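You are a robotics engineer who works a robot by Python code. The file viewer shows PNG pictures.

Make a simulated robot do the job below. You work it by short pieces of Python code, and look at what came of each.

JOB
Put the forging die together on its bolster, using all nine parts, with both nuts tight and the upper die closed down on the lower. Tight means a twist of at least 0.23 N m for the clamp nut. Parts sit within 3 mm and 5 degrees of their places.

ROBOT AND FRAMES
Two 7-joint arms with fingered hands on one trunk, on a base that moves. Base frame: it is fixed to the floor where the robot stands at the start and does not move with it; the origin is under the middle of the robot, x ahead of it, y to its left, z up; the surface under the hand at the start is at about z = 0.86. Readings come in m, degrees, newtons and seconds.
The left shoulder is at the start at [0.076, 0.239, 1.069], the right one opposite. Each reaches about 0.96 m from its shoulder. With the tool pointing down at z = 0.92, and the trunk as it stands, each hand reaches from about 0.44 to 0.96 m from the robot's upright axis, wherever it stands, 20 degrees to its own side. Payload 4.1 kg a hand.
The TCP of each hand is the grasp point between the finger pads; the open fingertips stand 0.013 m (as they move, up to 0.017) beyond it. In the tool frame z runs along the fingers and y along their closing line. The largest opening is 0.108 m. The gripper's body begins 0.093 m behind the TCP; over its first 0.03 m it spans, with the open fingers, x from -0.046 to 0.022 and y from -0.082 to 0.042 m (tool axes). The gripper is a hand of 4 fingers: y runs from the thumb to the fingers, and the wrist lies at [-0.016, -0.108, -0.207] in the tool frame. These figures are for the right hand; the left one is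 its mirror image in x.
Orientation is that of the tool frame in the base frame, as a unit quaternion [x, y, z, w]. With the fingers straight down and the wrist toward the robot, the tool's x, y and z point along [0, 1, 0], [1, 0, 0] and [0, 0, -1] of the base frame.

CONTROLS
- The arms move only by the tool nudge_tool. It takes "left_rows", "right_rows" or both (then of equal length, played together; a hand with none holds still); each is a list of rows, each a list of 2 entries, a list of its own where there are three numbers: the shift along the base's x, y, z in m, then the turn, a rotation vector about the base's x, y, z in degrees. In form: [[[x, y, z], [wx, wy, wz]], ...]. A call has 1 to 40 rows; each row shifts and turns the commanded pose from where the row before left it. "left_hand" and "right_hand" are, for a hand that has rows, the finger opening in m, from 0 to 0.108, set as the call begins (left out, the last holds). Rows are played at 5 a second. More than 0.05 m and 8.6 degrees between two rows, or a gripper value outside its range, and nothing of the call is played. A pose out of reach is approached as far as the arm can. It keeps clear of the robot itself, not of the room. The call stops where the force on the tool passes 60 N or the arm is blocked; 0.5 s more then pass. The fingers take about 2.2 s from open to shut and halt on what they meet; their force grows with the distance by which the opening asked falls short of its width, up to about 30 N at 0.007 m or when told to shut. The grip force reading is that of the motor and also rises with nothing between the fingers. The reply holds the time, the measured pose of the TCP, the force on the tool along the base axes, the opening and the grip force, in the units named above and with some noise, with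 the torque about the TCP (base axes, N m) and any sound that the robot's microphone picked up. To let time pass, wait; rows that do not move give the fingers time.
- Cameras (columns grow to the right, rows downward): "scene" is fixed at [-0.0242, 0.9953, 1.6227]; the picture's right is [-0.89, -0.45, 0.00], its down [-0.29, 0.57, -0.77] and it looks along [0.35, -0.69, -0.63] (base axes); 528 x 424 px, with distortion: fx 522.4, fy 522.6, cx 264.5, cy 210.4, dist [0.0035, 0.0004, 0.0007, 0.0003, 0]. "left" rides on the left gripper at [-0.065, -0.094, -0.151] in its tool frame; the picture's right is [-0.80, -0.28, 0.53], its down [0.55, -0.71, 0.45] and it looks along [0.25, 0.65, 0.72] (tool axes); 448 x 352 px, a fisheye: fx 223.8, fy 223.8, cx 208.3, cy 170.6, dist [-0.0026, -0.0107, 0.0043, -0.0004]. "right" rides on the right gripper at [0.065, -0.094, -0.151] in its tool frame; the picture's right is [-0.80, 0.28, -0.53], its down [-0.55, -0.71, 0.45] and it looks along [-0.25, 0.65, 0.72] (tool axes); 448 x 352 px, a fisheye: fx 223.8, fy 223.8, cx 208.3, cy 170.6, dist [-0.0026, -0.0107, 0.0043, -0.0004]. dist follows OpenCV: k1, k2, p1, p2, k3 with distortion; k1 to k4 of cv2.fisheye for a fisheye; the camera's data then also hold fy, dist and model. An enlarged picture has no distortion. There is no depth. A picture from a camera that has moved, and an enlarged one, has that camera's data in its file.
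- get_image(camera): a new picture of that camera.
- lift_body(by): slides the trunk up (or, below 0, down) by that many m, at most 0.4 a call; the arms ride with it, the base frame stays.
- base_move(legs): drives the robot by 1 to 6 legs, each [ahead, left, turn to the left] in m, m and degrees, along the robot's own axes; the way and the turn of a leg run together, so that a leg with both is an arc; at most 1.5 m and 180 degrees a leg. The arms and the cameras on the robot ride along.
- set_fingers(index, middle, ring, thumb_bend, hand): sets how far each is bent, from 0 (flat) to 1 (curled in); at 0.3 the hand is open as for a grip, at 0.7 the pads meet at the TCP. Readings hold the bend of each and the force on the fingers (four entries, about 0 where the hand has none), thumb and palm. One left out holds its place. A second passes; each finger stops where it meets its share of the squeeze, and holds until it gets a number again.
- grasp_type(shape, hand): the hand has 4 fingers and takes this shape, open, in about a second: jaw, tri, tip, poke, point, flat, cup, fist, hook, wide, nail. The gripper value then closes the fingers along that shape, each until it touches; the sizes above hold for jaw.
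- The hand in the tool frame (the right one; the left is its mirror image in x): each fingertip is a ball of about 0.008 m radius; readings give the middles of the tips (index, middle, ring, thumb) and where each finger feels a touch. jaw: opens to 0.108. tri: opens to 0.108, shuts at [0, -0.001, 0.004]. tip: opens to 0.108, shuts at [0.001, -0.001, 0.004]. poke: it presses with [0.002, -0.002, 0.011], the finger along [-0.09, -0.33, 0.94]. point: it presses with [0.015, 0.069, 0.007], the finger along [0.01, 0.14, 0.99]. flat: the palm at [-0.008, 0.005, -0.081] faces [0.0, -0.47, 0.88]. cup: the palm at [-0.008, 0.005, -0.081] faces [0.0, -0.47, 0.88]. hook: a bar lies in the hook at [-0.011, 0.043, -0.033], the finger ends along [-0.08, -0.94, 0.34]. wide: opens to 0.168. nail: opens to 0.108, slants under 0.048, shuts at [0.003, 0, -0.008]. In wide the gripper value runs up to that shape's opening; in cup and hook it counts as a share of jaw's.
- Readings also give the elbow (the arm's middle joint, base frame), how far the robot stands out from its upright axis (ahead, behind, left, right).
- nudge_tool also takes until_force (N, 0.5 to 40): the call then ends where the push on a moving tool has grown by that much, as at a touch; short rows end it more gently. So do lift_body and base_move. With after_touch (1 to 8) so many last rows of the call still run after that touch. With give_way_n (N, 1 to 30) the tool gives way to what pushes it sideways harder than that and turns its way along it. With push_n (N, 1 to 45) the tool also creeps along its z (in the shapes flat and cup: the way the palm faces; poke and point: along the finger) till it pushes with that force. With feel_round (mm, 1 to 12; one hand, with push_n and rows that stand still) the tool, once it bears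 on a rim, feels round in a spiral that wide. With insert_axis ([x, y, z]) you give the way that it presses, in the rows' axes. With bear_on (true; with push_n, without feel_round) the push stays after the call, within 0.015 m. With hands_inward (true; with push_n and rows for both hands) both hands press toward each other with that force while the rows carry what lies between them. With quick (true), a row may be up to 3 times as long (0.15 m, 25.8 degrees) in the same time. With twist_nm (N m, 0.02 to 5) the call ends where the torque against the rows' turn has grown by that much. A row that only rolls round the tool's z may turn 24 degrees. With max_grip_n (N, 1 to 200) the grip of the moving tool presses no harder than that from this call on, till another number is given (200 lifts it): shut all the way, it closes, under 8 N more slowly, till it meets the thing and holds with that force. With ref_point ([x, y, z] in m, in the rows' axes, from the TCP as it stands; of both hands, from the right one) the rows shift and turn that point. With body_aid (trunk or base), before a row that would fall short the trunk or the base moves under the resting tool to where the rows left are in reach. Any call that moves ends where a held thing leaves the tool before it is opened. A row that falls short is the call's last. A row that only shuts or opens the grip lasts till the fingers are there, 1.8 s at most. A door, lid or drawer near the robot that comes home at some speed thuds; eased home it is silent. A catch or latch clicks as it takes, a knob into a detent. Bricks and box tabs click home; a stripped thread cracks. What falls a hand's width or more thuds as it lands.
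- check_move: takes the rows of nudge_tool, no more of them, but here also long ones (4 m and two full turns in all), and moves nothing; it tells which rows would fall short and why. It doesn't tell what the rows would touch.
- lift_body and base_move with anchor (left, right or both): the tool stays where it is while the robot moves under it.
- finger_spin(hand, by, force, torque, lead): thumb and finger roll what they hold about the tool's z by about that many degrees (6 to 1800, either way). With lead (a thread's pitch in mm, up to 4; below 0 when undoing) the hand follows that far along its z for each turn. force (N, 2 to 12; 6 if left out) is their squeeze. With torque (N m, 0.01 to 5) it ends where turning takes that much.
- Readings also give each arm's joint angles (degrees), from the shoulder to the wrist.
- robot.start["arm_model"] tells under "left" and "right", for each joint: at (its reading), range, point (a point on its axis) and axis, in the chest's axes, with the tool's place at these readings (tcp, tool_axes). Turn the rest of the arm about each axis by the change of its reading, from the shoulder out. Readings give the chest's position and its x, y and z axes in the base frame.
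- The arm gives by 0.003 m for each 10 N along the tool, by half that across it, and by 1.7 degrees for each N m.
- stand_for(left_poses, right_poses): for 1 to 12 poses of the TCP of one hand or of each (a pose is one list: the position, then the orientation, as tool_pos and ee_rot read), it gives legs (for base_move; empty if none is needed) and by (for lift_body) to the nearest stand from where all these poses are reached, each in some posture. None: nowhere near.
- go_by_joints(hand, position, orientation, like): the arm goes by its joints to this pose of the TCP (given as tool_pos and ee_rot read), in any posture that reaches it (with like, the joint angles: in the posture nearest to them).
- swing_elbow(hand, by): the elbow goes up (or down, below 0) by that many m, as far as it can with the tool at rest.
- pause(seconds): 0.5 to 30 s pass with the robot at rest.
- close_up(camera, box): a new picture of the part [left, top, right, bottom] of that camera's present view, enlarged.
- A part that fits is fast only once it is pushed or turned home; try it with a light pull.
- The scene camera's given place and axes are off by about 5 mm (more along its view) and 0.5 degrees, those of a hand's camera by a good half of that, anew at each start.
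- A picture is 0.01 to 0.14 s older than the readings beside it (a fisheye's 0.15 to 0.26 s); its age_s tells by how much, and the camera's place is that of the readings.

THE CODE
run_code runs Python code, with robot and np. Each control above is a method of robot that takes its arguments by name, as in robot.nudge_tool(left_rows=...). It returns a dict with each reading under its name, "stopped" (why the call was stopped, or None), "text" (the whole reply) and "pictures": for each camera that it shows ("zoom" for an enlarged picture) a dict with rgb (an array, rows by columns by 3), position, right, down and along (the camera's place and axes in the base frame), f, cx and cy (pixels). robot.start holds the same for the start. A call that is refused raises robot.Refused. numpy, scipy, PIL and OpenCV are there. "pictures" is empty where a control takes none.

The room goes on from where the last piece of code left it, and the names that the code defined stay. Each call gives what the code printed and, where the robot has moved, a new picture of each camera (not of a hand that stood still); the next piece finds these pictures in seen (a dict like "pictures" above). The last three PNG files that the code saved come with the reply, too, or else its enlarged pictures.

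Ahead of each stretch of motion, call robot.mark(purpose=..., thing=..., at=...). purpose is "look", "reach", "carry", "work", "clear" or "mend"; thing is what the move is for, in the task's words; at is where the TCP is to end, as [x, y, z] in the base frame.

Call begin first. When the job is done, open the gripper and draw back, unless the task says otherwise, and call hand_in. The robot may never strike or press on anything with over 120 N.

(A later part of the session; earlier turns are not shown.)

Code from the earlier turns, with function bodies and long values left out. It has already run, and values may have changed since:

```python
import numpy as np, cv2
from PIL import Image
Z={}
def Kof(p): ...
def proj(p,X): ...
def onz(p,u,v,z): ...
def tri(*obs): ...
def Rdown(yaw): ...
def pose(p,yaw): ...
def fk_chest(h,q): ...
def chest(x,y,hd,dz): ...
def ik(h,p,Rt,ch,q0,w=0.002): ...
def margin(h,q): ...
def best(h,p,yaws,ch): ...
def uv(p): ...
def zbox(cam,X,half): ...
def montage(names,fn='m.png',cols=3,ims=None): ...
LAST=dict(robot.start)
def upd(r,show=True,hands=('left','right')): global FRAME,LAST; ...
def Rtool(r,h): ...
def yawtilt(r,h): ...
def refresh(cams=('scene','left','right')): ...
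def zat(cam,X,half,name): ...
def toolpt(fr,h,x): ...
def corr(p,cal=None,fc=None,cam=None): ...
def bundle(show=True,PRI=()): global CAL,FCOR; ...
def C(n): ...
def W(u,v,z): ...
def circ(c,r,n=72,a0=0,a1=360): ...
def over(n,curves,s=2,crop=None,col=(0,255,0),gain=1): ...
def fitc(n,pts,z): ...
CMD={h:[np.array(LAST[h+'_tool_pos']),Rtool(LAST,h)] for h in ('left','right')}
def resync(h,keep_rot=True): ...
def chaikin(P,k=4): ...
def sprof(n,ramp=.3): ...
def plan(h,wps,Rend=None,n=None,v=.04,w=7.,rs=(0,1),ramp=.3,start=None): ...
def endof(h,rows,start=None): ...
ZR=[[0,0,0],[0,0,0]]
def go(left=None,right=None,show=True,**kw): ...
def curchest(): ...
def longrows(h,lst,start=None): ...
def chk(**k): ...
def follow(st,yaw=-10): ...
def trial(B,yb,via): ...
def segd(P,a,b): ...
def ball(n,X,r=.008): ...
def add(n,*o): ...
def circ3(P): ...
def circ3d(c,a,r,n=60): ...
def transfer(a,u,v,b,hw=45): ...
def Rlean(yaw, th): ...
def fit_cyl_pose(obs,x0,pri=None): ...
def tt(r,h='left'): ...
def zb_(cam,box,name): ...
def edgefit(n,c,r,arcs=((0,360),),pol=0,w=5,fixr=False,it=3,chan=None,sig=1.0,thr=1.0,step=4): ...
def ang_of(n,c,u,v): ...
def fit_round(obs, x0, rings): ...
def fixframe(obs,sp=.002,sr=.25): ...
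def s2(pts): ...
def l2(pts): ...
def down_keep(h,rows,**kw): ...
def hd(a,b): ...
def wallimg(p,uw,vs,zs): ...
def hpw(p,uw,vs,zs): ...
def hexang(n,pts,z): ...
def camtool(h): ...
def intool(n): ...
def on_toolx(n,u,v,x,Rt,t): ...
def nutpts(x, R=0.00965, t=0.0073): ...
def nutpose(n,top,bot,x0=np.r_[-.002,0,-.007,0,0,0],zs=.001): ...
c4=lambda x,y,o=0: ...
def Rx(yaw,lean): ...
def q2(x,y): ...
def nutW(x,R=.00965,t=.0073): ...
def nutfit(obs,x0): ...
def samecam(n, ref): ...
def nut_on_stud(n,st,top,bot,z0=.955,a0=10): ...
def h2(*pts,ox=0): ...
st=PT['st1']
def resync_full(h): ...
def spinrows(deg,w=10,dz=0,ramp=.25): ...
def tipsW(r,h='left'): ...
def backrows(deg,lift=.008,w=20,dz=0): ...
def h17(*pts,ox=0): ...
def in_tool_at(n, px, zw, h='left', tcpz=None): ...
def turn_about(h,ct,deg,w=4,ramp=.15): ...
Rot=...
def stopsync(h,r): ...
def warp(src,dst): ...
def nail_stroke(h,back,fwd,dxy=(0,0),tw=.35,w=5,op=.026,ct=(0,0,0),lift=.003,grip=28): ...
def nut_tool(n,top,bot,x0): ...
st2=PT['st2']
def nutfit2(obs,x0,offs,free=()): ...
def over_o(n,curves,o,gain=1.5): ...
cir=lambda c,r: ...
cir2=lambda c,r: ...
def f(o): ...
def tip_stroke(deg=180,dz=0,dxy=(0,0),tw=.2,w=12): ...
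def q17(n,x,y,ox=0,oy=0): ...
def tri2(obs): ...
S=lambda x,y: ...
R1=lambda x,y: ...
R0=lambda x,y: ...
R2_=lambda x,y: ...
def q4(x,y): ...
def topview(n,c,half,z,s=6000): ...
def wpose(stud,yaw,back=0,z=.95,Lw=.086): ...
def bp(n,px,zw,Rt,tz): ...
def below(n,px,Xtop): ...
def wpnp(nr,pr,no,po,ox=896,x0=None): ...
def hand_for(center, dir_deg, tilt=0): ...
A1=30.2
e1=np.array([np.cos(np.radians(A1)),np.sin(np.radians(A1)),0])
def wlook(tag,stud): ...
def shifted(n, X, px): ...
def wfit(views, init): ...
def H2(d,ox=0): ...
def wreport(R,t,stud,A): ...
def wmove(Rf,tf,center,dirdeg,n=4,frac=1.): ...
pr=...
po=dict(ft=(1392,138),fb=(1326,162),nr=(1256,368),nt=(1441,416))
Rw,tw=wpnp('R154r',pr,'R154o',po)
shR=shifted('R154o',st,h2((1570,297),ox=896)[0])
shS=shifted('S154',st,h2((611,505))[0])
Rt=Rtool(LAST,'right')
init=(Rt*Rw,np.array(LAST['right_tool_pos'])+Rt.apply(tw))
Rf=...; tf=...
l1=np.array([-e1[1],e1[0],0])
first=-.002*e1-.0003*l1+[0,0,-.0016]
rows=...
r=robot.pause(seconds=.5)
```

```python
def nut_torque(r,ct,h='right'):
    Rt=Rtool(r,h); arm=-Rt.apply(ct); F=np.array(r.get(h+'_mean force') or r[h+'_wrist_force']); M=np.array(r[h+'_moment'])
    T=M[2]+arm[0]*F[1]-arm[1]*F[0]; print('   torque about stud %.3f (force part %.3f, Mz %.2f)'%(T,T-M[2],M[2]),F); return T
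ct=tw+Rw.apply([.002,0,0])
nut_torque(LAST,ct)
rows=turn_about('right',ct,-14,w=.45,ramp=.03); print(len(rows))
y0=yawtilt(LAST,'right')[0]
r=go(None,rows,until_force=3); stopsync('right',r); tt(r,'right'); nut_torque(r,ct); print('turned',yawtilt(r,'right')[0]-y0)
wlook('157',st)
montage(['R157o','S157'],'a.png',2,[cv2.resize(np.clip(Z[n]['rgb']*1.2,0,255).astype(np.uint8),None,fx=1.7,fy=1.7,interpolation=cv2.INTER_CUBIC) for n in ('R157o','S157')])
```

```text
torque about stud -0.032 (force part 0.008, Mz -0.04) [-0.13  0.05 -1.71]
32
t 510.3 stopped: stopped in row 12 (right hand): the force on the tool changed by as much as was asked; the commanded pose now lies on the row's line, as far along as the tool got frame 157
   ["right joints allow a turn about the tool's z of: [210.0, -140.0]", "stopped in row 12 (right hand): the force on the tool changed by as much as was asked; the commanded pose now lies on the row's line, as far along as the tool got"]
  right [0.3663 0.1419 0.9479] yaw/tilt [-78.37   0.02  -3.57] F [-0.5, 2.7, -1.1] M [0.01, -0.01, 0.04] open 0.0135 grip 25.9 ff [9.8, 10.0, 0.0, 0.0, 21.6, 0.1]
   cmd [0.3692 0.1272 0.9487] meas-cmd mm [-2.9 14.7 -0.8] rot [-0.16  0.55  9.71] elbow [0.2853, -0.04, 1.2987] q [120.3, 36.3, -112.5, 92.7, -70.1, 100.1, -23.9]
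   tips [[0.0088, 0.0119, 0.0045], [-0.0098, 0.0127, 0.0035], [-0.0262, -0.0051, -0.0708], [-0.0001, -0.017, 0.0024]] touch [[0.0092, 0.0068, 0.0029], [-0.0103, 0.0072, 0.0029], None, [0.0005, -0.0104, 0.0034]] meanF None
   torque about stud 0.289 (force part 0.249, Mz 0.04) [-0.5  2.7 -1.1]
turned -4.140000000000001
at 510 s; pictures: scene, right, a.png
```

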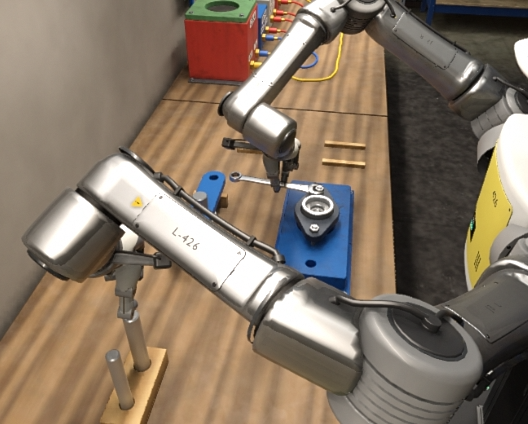

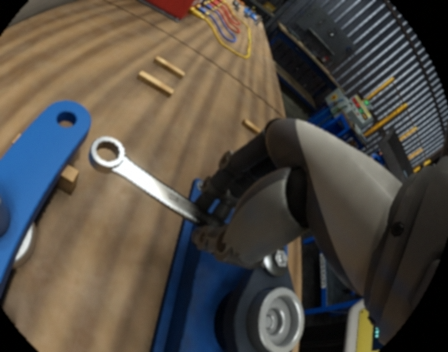

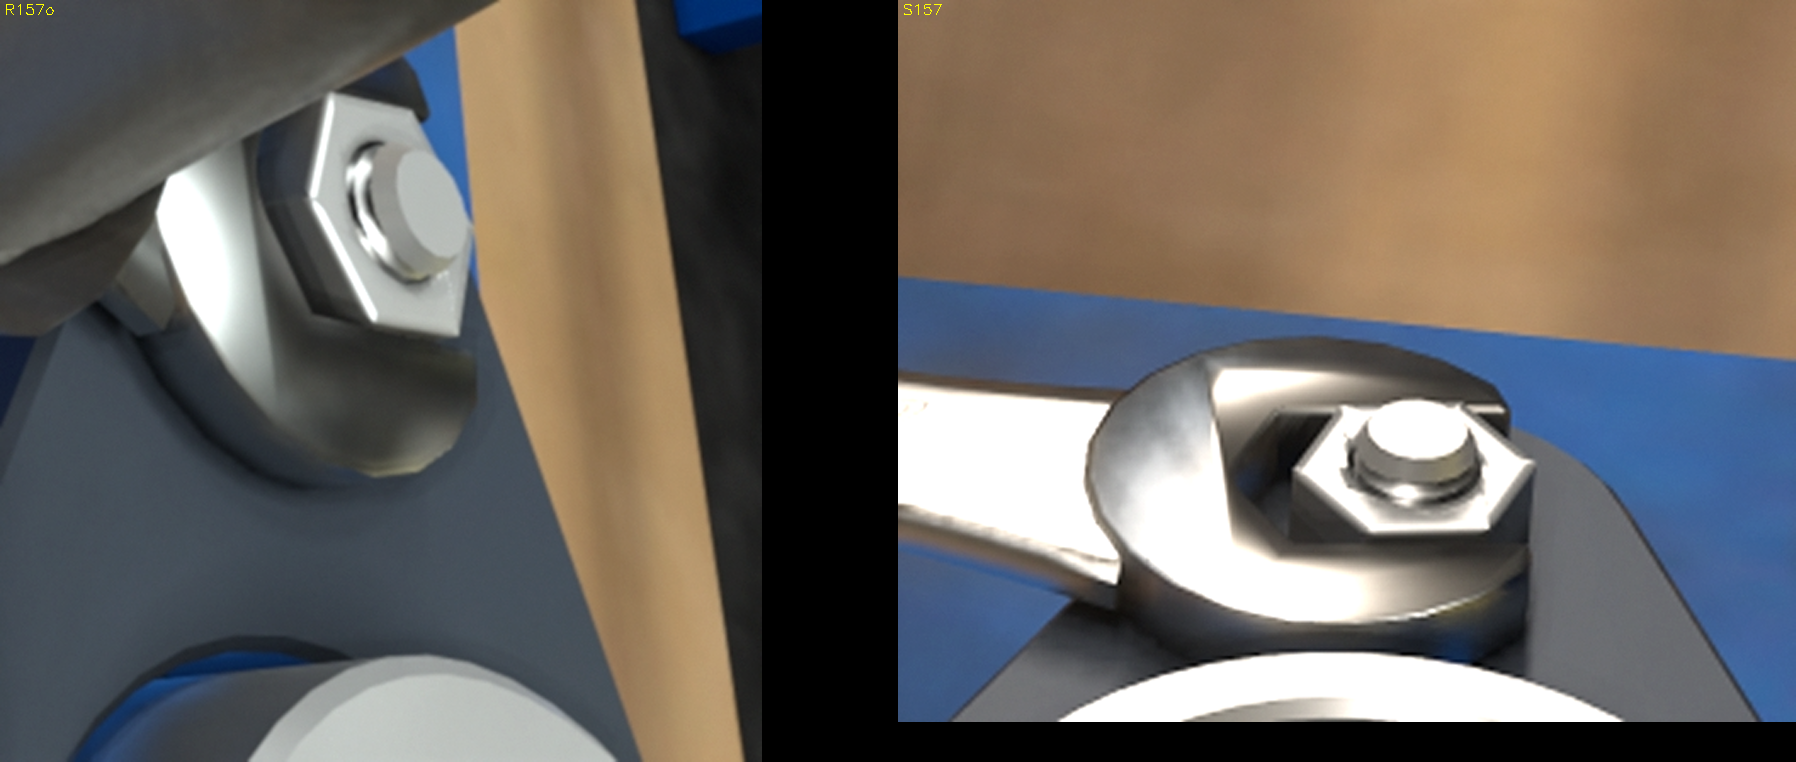

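```python
rows=turn_about('right',ct,-.5,w=.2,ramp=.03)+[ZR]*3; print(len(rows))
r=go(None,rows); tt(r,'right'); nut_torque(r,ct)
zat('scene',st-[0,0,.006]+.012*e1,11,'S158')
montage(['S157','S158'],'a.png',2,[cv2.resize(Z[n]['rgb'][180:400,150:420],None,fx=3,fy=3,interpolation=cv2.INTER_CUBIC) for n in ('S157','S158')])
```

```text
6
t 512.0 stopped: None frame 158
   ["right joints allow a turn about the tool's z of: [210.0, -140.0]"]
  right [0.3669 0.1409 0.948 ] yaw/tilt [-79.19   0.1   -3.44] F [0.2, 0.1, -0.5] M [-0.04, -0.04, 0.03] open 0.0135 grip 26.2 ff [9.7, 10.6, 0.0, 0.0, 20.8, 0.1]
   cmd [0.3665 0.1411 0.9479] meas-cmd mm [ 0.4 -0.2  0.1] rot [ 0.13 -0.13 -0.31] elbow [0.2842, -0.0408, 1.3022] q [120.3, 36.4, -112.5, 92.6, -69.8, 100.2, -23.4]
   tips [[0.0088, 0.0119, 0.0045], [-0.01, 0.0118, 0.0036], [-0.0262, -0.0051, -0.0708], [-0.0001, -0.017, 0.0024]] touch [[0.0091, 0.0074, 0.0028], [-0.0105, 0.0078, 0.0023], None, [0.0001, -0.0116, 0.002]] meanF [-0.5, 0.51, -1.45]
   torque about stud 0.085 (force part 0.055, Mz 0.03) [-0.5   0.51 -1.45]
at 512 s; pictures: scene, a.png
```

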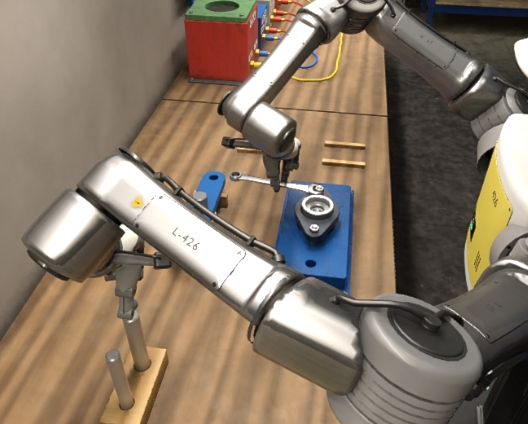

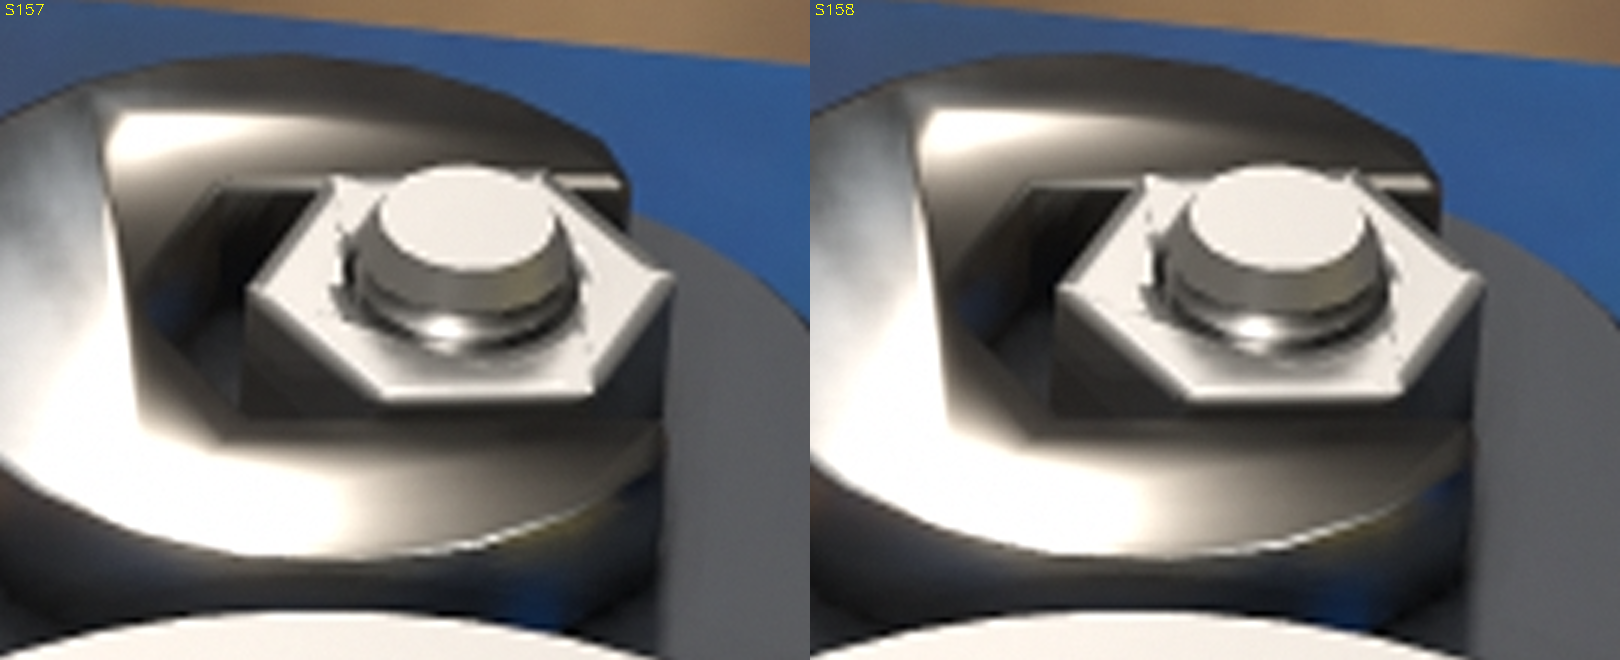

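```python
rows=turn_about('right',ct,-12,w=.33,ramp=.03); print(len(rows))
y0=yawtilt(LAST,'right')[0]
r=go(None,rows,until_force=4); stopsync('right',r); tt(r,'right'); nut_torque(r,ct); print('turned',yawtilt(r,'right')[0]-y0)
r=robot.pause(seconds=.5); upd(r,hands=('right',)); nut_torque(r,ct)
wlook('160',st)
montage(['S158','S160'],'a.png',2,[cv2.resize(Z[n]['rgb'][180:400,150:420],None,fx=3,fy=3,interpolation=cv2.INTER_CUBIC) for n in ('S158','S160')])
montage(['R157r','R160r','R157o','R160o'],'b.png',4)
```

```text
38
t 516.9 stopped: stopped in row 22 (right hand): the force on the tool changed by as much as was asked; the commanded pose now lies on the row's line, as far along as the tool got frame 159
   ["right joints allow a turn about the tool's z of: [200.0, -150.0]", "stopped in row 22 (right hand): the force on the tool changed by as much as was asked; the commanded pose now lies on the row's line, as far along as the tool got"]
  right [0.3676 0.1294 0.9483] yaw/tilt [-85.97  -0.33  -3.56] F [-1.3, 1.2, -1.4] M [0.03, -0.02, 0.01] open 0.0129 grip 26.4 ff [10.7, 10.2, 0.0, 0.0, 21.4, 0.0]
   cmd [0.3687 0.1223 0.9479] meas-cmd mm [-1.1  7.1  0.4] rot [-0.03 -0.12  4.91] elbow [0.2853, -0.0475, 1.296] q [119.4, 37.3, -113.3, 91.0, -67.2, 101.7, -19.9]
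   tips [[0.0102, 0.0118, 0.0037], [-0.01, 0.0118, 0.0036], [-0.0262, -0.0051, -0.0708], [-0.0001, -0.017, 0.0024]] touch [[0.0098, 0.0073, 0.003], [-0.0103, 0.007, 0.0027], None, [-0.0001, -0.0114, 0.0033]] meanF None
   torque about stud 0.130 (force part 0.120, Mz 0.01) [-1.3  1.2 -1.4]
turned -6.780000000000001
t 517.5 stopped: None frame 160
  right [0.3677 0.1293 0.9482] yaw/tilt [-86.44  -0.01  -3.44] F [-1.3, -0.3, -1.2] M [-0.01, 0.03, 0.03] open 0.0129 grip 25.5 ff [10.3, 10.6, 0.1, 0.1, 21.2, 0.0]
   torque about stud 0.042 (force part 0.012, Mz 0.03) [-2.05 -0.05 -1.38]
at 517 s; pictures: scene, right, a.png, b.png
```

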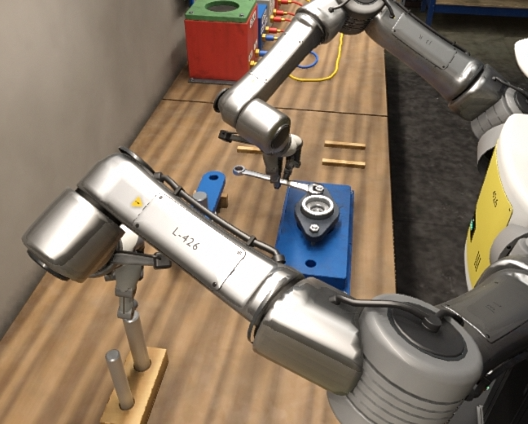

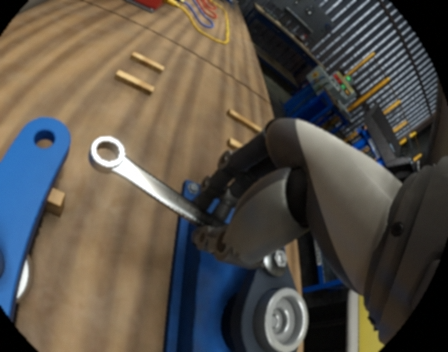

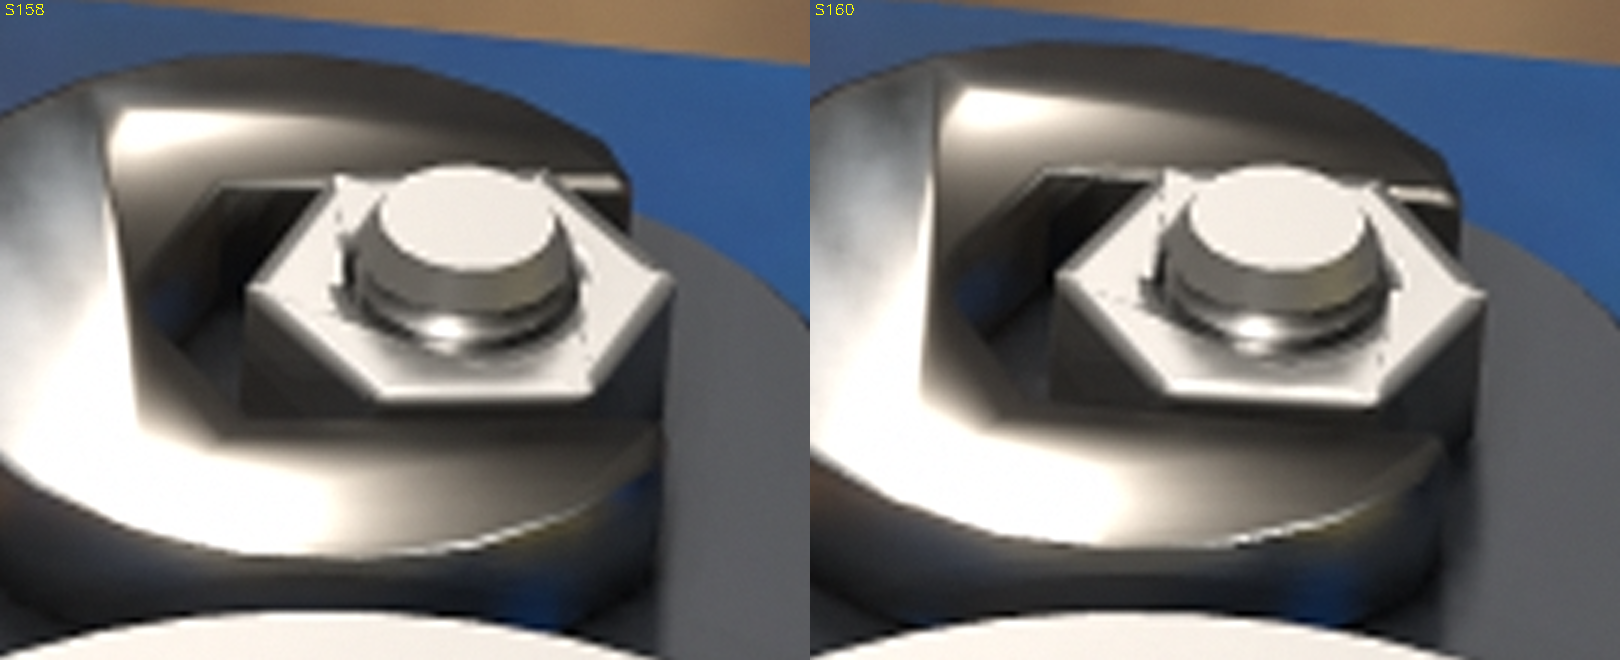

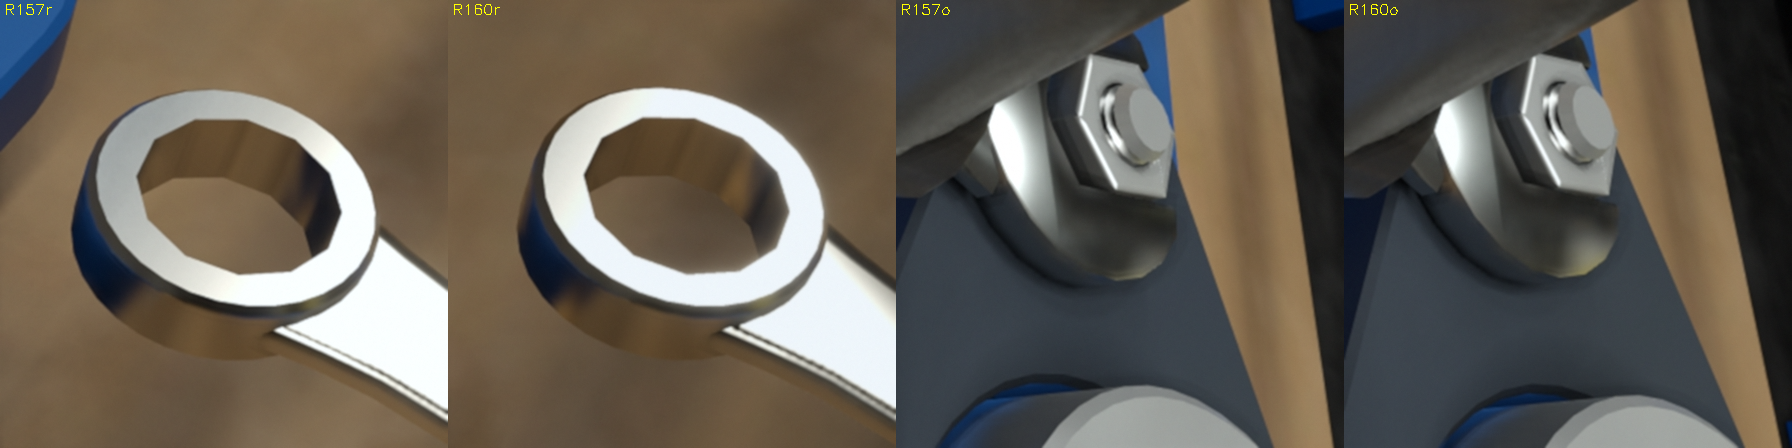

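```python
rows=turn_about('right',ct,-2.5,w=.45,ramp=.03)+[ZR]*3; print(len(rows))
r=go(None,rows,until_force=9); stopsync('right',r); tt(r,'right'); nut_torque(r,ct)
zat('scene',st-[0,0,.006]+.012*e1,11,'S161')
montage(['S160','S161'],'a.png',2,[cv2.resize(Z[n]['rgb'][180:400,150:420],None,fx=3,fy=3,interpolation=cv2.INTER_CUBIC) for n in ('S160','S161')])
```

```text
9
t 519.8 stopped: None frame 161
   ["right joints allow a turn about the tool's z of: [200.0, -150.0]"]
  right [0.369  0.1274 0.9495] yaw/tilt [-88.5   -0.42  -3.21] F [-0.8, 2.1, -2.1] M [0.03, 0.02, 0.02] open 0.013 grip 26.3 ff [9.9, 10.1, 0.0, 0.1, 22.1, 0.0]
   cmd [0.3679 0.1255 0.9483] meas-cmd mm [1.1 1.9 1.2] rot [ 0.34 -0.07 -0.02] elbow [0.29, -0.0527, 1.2932] q [119.2, 37.8, -113.4, 90.7, -66.1, 101.9, -18.3]
   tips [[0.0097, 0.0117, 0.0044], [-0.01, 0.0118, 0.0036], [-0.0262, -0.0051, -0.0708], [-0.0001, -0.017, 0.0024]] touch [[0.0101, 0.0061, 0.0031], [-0.0099, 0.0068, 0.0027], None, [0.0001, -0.0118, 0.0031]] meanF [-0.8, 2.15, -1.52]
   torque about stud 0.219 (force part 0.199, Mz 0.02) [-0.8   2.15 -1.52]
at 520 s; pictures: scene, a.png
```

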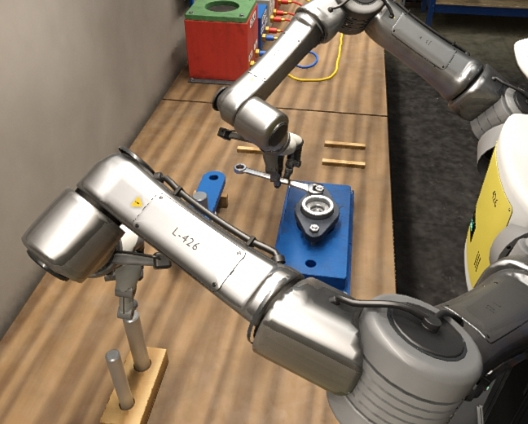

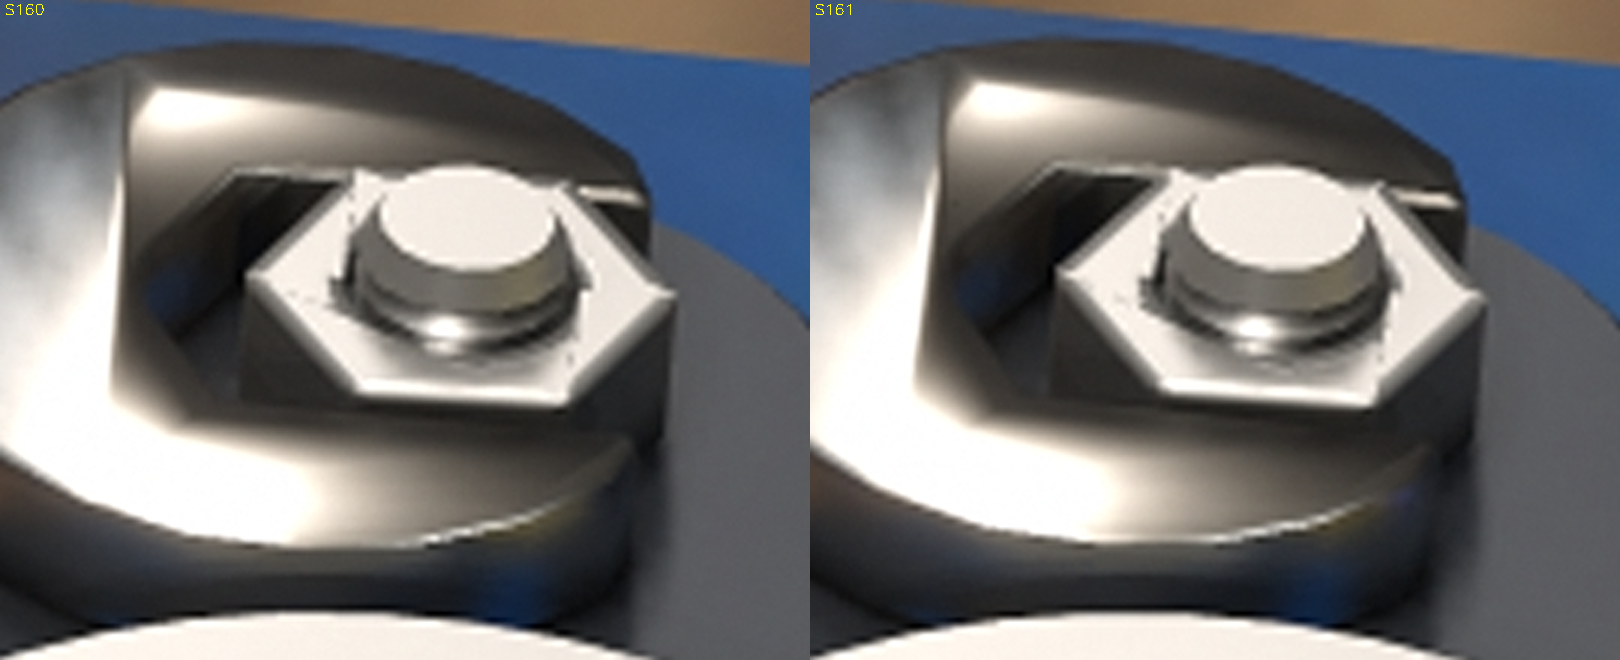

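```python
TQ=[]
def tighten(deg,w=.9,lim=8):
    rows=turn_about('right',ct,-deg,w=w,ramp=.1)+[ZR]*3
    r=go(None,rows,until_force=lim,show=False); stopsync('right',r)
    print(r['t'],r['stopped'],yawtilt(r,'right'),[l for l in r['text'].split('\n') if 'sound' in l.lower() or 'heard' in l.lower()]); TQ.append((yawtilt(r,'right')[0],nut_torque(r,ct))); return r
r=tighten(8,lim=6)
zat('scene',st-[0,0,.006]+.012*e1,11,'S162')
montage(['S161','S162'],'a.png',2,[cv2.resize(Z[n]['rgb'][180:400,150:420],None,fx=3,fy=3,interpolation=cv2.INTER_CUBIC) for n in ('S161','S162')])
print(r['text'])
```

```text
522.9 None [-96.76  -0.75  -3.05] []
   torque about stud 0.380 (force part 0.350, Mz 0.03) [ 0.49  3.83 -0.91]
t: 522.9
left_tool_pos: [0.3678, 0.6175, 1.0594]
left_ee_rot: [0.966, 0.257, -0.005, 0.003]
left_wrist_force: [0.0, -0.2, -0.1]
left_mean force: [0.1, -0.14, -0.04]
left_moment: [-0.01, -0.02, 0.0]
left_opening: 0.0418
left_grasp_force: 0.0
left_shape: nail
left_bend: [0.62, 0.93, 0.95, 0.31]
left_finger forces: [0.1, 0.1, 0.0, 0.0, 0.0, 0.1]
left_fingertips: [[-0.0003, 0.0276, -0.0081], [0.0099, -0.0038, -0.0506], [0.0274, -0.0069, -0.0594], [0.0002, -0.0288, -0.0092]]
left_joint angles: [106.0, 79.4, -90.3, 84.3, 140.0, -72.6, -49.8]
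left_elbow: [-0.0164, 0.7068, 1.2453]
right_tool_pos: [0.3681, 0.1151, 0.9473]
right_ee_rot: [0.998, -0.059, -0.005, 0.027]
right_wrist_force: [0.1, 4.4, -1.2]
right_mean force: [0.49, 3.83, -0.91]
right_moment: [0.03, 0.01, 0.03]
right_opening: 0.0131
right_grasp_force: 26.0
right_shape: tri
right_bend: [0.68, 0.68, 1.0, 0.62]
right_finger forces: [8.9, 10.0, 0.1, 0.0, 22.8, 0.1]
right_fingertips: [[0.0105, 0.0104, 0.003], [-0.0095, 0.0115, 0.0029], [-0.0262, -0.0051, -0.0708], [0.0002, -0.0165, 0.0015]]
right_touch: [[0.0099, 0.0056, 0.003], [-0.01, 0.0072, 0.0031], -, [-0.0005, -0.011, 0.003]]
right_joint angles: [118.2, 39.1, -114.4, 89.6, -62.9, 102.9, -13.1]
right_elbow: [0.2927, -0.0628, 1.2874]
right joints allow a turn about the tool's z of: [190.0, -160.0]
trunk travel left (down, up): [-0.577, 0.363]
robot x, y, heading: [-0.1824, 0.1311, 13.1]
stands out: [0.701, 0.289, 0.605, 0.37]
chest position: [-0.1769, 0.1334, 1.0696]
chest axes: [[0.9747, 0.2234, -0.0047], [-0.2234, 0.9747, -0.0019], [0.0042, 0.0029, 1.0]]
at 523 s; pictures: scene, right, a.png
```

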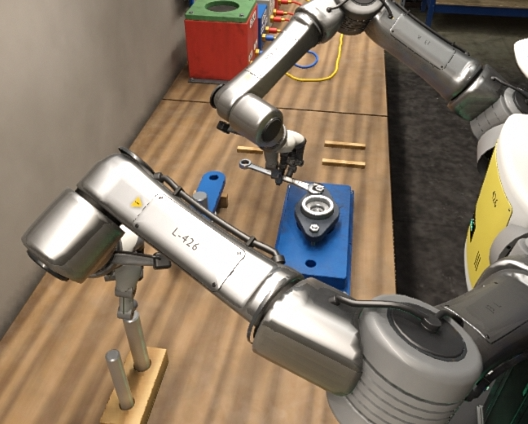

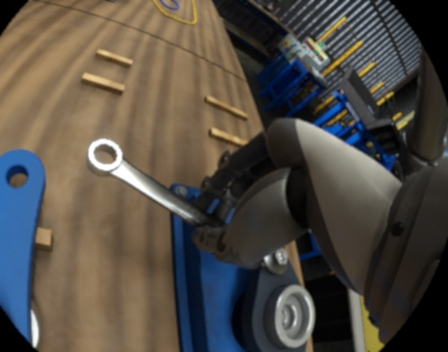

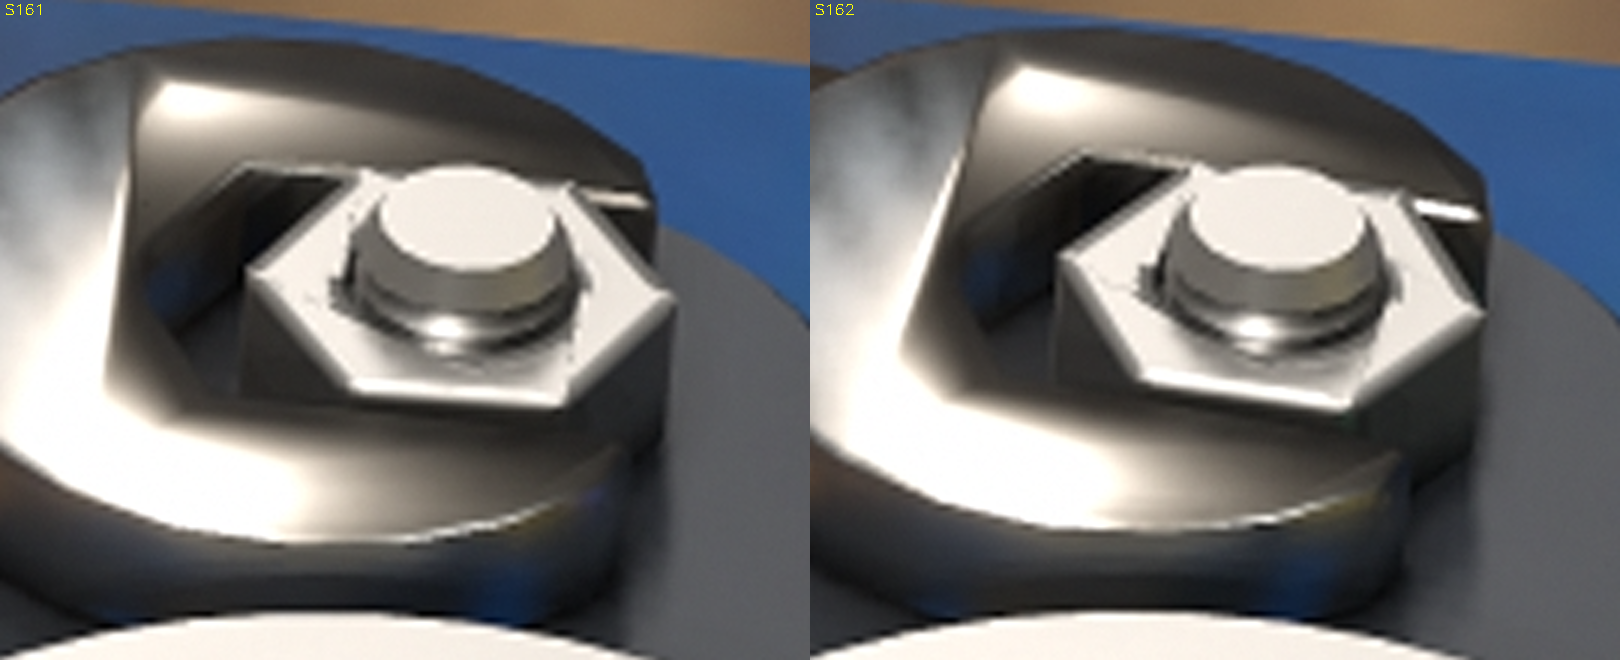

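```python
def c3(x,y,ox=810): return np.array([(x-ox+.5)/3-.5+150,(y+.5)/3-.5+180])
d=c3(1277,218)-proj(C('S162'),st)
z,a1,res=nut_on_stud('S162',st,[c3(*q)-d for q in [(1057,258),(1193,163),(1403,193),(1484,315),(1347,408),(1140,378)]],[],z0=.95,a0=15); print(z,a1,res)
rows=turn_about('right',ct,4.5,w=1.6,ramp=.2)
ea=np.array([np.cos(np.radians(a1)),np.sin(np.radians(a1)),0])
rows+=[[list(map(float,ea*s_)),[0,0,0]] for s_ in (.002,.004,.005,.005,.005)]
robot.mark(purpose='carry',thing='wrench',at=wpose(st2,-75).tolist())
r=go(None,rows,until_force=7); stopsync('right',r); tt(r,'right')
if not r['stopped']:
    A2=29.6; e1=np.array([np.cos(np.radians(A2)),np.sin(np.radians(A2)),0])
    ph,Rh=hand_for(np.r_[st2[:2],.949]+.027*e1,A2-180); ph=ph+[0.001,.0015,0]; p0=CMD['right'][0].copy(); print(p0,ph)
    rows=plan('right',[p0+[.015,.006,.026],(p0+ph)/2+[.022,.007,.03],ph+[.012,0,.024],ph],Rh,w=5,v=.016)+[ZR]
    c=chk(right_rows=rows); print(len(rows),c)
    if c==['every row is in reach']:
        r=go(None,rows); tt(r,'right')
        wlook('164',st2)
        montage(['R164r','R164o'],'a.png',2,[over(n,[],gain=1.3) for n in ('R164r','R164o')])
        Image.fromarray(over('S164',[])).save('b.png')
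```

```text
0.9504110644430589 13.591414380050711 [ 1.3 -0.5  0.   0.6 -0.2  0.2 -0.8 -0.2  0.8 -0.2 -0.7  0.1  0.2  0.1]
t 525.0 stopped: None frame 163
   ["right joints allow a turn about the tool's z of: [200.0, -150.0]"]
  right [0.388  0.1253 0.9478] yaw/tilt [-92.52  -0.42  -3.31] F [1.3, -0.1, -1.3] M [-0.02, 0.0, 0.01] open 0.0133 grip 26.1 ff [10.7, 10.7, 0.0, 0.0, 21.4, 0.1]
   cmd [0.3885 0.1248 0.9483] meas-cmd mm [-0.5  0.5 -0.5] rot [ 0.19 -0.32 -0.53] elbow [0.2932, -0.0496, 1.2874] q [117.7, 37.2, -113.8, 85.6, -65.8, 103.5, -18.7]
   tips [[0.0101, 0.0111, 0.0041], [-0.0102, 0.0121, 0.0039], [-0.0262, -0.0051, -0.0708], [-0.0006, -0.0158, 0.0016]] touch [[0.0096, 0.0065, 0.003], [-0.0096, 0.0065, 0.0033], None, [-0.0006, -0.0109, 0.0025]] meanF None
[0.3885 0.1248 0.9483] [0.3468 0.2877 0.9519]
18 ['every row is in reach']
t 529.0 stopped: None frame 164
   ["right joints allow a turn about the tool's z of: [230.0, -150.0]"]
  right [0.3467 0.2908 0.9519] yaw/tilt [-75.16   0.47  -2.71] F [-0.5, 1.1, -1.0] M [0.02, -0.02, 0.03] open 0.0133 grip 25.8 ff [10.6, 10.8, 0.0, 0.1, 21.4, 0.1]
   cmd [0.3468 0.2877 0.9519] meas-cmd mm [-0.1  3.1  0. ] rot [ 0.38 -0.16 -0.41] elbow [0.2558, 0.0888, 1.2756] q [122.5, 16.3, -110.4, 71.3, -63.5, 103.1, -28.4]
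   tips [[0.0101, 0.0111, 0.0041], [-0.0102, 0.0121, 0.0039], [-0.0262, -0.0051, -0.0708], [-0.0006, -0.0158, 0.0016]] touch [[0.0101, 0.0077, 0.0032], [-0.0093, 0.0073, 0.0032], None, [-0.0007, -0.0118, 0.0022]] meanF None
at 529 s; pictures: scene, right, a.png, b.png
```

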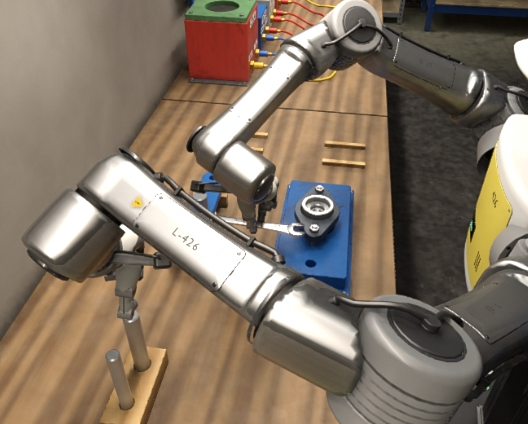

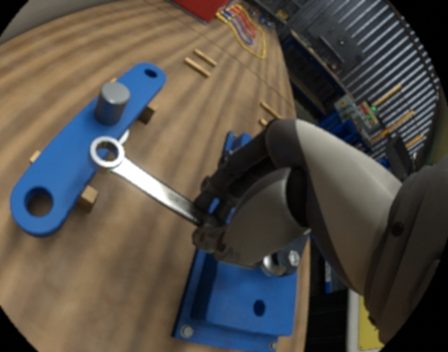

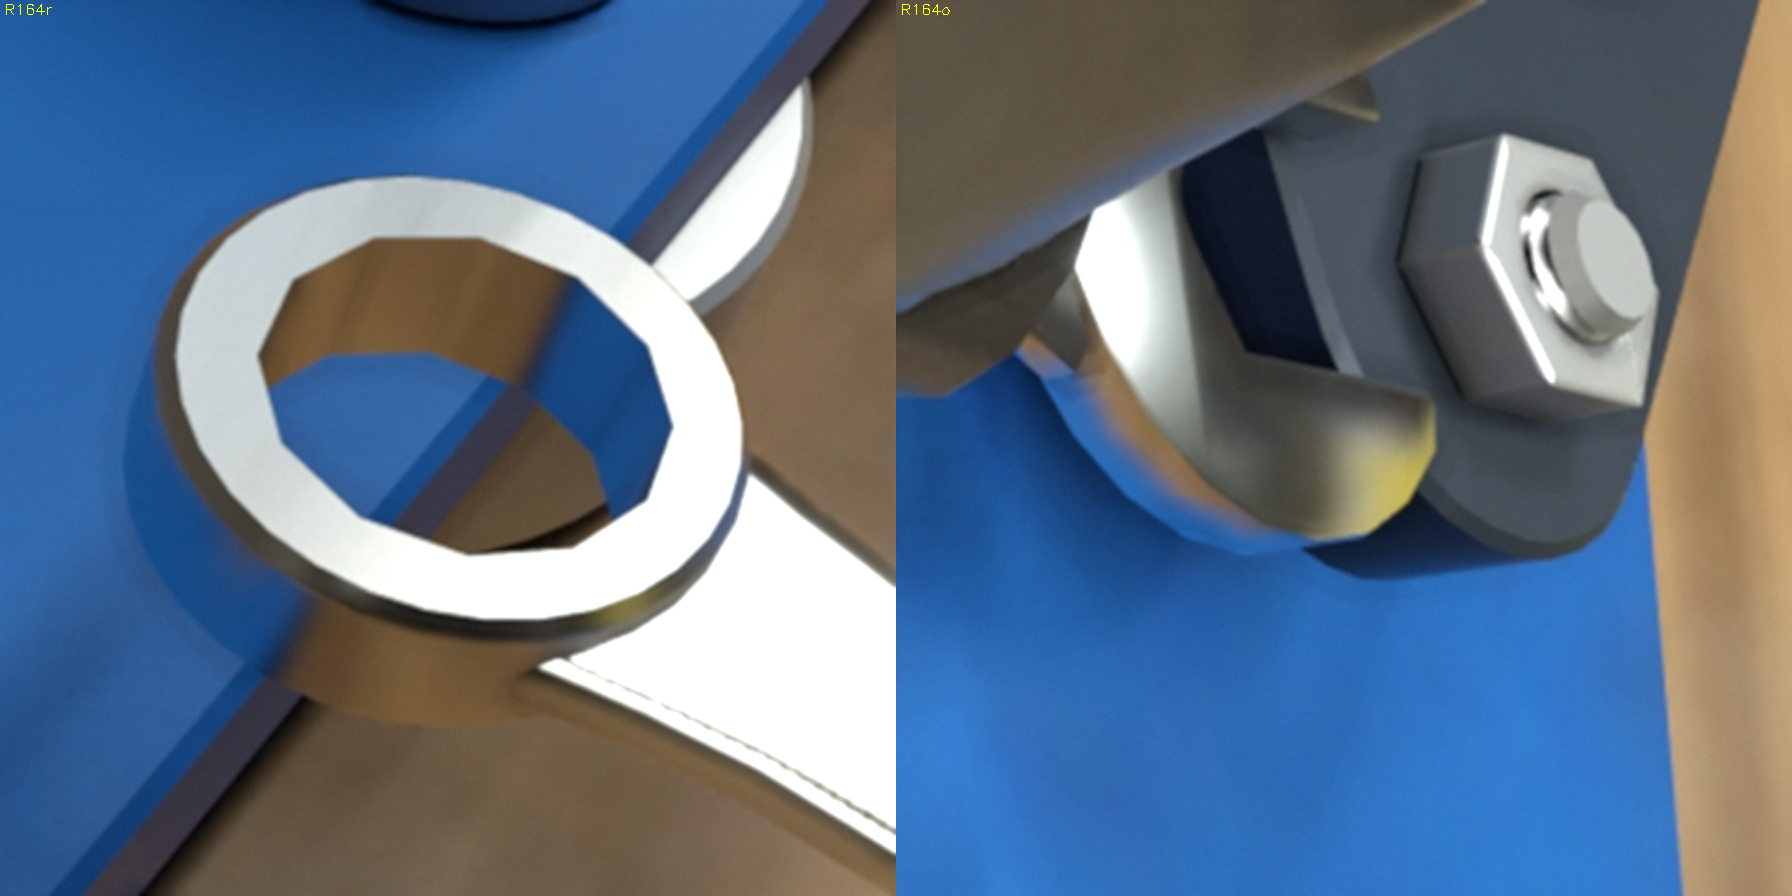

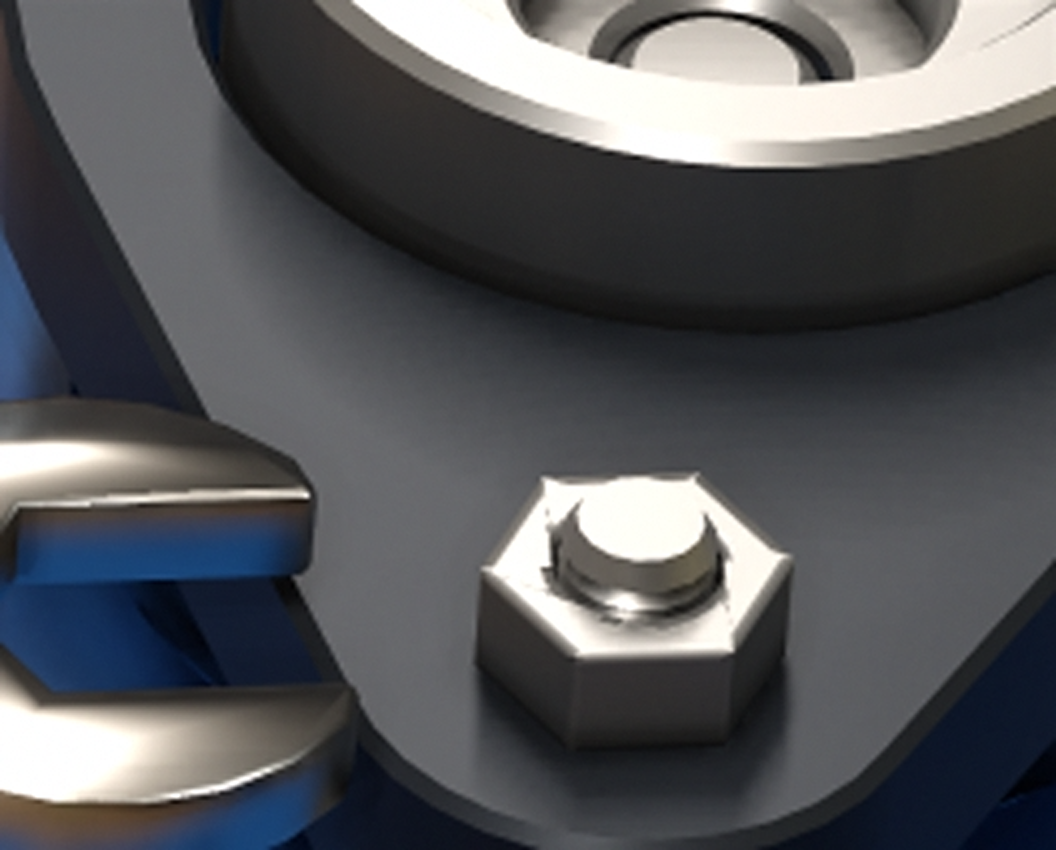

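```python
pr=dict(A=(374,238),B=(480,238),C=(579,276),D=(649,346),E=(673,426),F=(647,498),G=(576,546),H=(469,555),I=(361,518),J=(282,442),K=(258,356),L=(293,280),Ab=(331,354),Bb=(430,354),Cb=(524,388))
po=dict(ft=(1381,119),fb=(1314,141),nr=(1248,350),nt=(1431,395))
Rw,tw=wpnp('R164r',pr,'R164o',po)
shR=shifted('R164o',st2,h2((1615,260),ox=896)[0]); shS=shifted('S164',st2,h2((641,520))[0])
d=h2((641,520))[0]-proj(C('S164'),st2)
z,A2,res=nut_on_stud('S164',st2,[q-d for q in h2((543,478),(698,473),(794,556),(732,653),(577,659),(480,570))],[q-d for q in h2((476,662),(573,749),(727,743))],z0=.95,a0=30); print(z,A2,res)
Rt=Rtool(LAST,'right'); init=(Rt*Rw,np.array(LAST['right_tool_pos'])+Rt.apply(tw))
Rf,tf=wfit([('R164r',shR,H2(pr)),('R164o',shR,H2(po,896)),('S164',shS,H2(dict(ft=(314,497),fb=(308,575),nt=(352,685),fr=(17,508),nr=(51,692))))],init); wreport(Rf,tf,st2,A2)
```

```text
in tool: d origin mm [0.6 3.6 2.5] d rot deg [-0.14  1.34 -3.03] rms 0.87
0.9504448157185836 30.117870745336347 [ 0.1  1.7 -0.8  1.3 -1.1  2.   0.6 -0.7  0.6 -0.8  1.7  0.9  0.4 -0.9 -0.9 -1.5 -0.7 -1.5 -0.3 -0. ]
fit rms 1.1 tail [-0.   0.7 -0.6 -1.6  0.3  0.5  1.6 -0.6 -1.5 -0.  -1.4 -2.2  2.3  0.3 -2.5  0.9  4.7  1.3]
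back 29.9  lateral 2.2 mm  centre z 0.9484  yaw/pitch/roll [0.5  0.55 0.18]
at 529 s; pictures: none, as the robot has not moved
```

```python
e1=np.array([np.cos(np.radians(A2)),np.sin(np.radians(A2)),0])
robot.mark(purpose='work',thing='second clamp nut',at=wpose(st2,-75).tolist())
rows=wmove(Rf,tf,np.r_[st2[:2],.9467]+.022*e1,A2-180,n=4); print(np.sum([r_[0] for r_ in rows],0),np.sum([r_[1] for r_ in rows],0))
rows+=[[list(map(float,-.002*e1)),[0,0,0]]]*10+[[list(map(float,-.001*e1)),[0,0,0]]]*2+[ZR]*2
r=go(None,rows,until_force=4); stopsync('right',r); tt(r,'right')
wlook('165',st2)
montage(['R165o','S165'],'a.png',2,[cv2.resize(np.clip(Z[n]['rgb']*1.2,0,255).astype(np.uint8),None,fx=1.7,fy=1.7,interpolation=cv2.INTER_CUBIC) for n in ('R165o','S165')])
```

```text
[-0.0054 -0.0066 -0.0026] [-0.1218  0.5644 -0.5026]
t 533.1 stopped: None frame 165
   ["right joints allow a turn about the tool's z of: [270.0, -150.0]"]
  right [0.3231 0.2727 0.9497] yaw/tilt [-75.62  -0.24  -2.69] F [0.1, -1.5, -1.6] M [0.01, 0.02, 0.02] open 0.0133 grip 25.9 ff [10.6, 10.8, 0.0, 0.0, 21.3, 0.1]
   cmd [0.3223 0.27   0.9493] meas-cmd mm [0.8 2.7 0.4] rot [ 0.52 -0.04 -0.4 ] elbow [0.2579, 0.073, 1.2924] q [123.3, 18.7, -110.2, 78.5, -61.9, 101.2, -24.0]
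   tips [[0.0099, 0.0115, 0.0042], [-0.0102, 0.0121, 0.0039], [-0.0262, -0.0051, -0.0708], [-0.0006, -0.0158, 0.0016]] touch [[0.0098, 0.0072, 0.0029], [-0.0107, 0.0071, 0.003], None, [0.0, -0.0109, 0.0017]] meanF [-0.11, 0.18, -1.15]
at 533 s; pictures: scene, right, a.png
```

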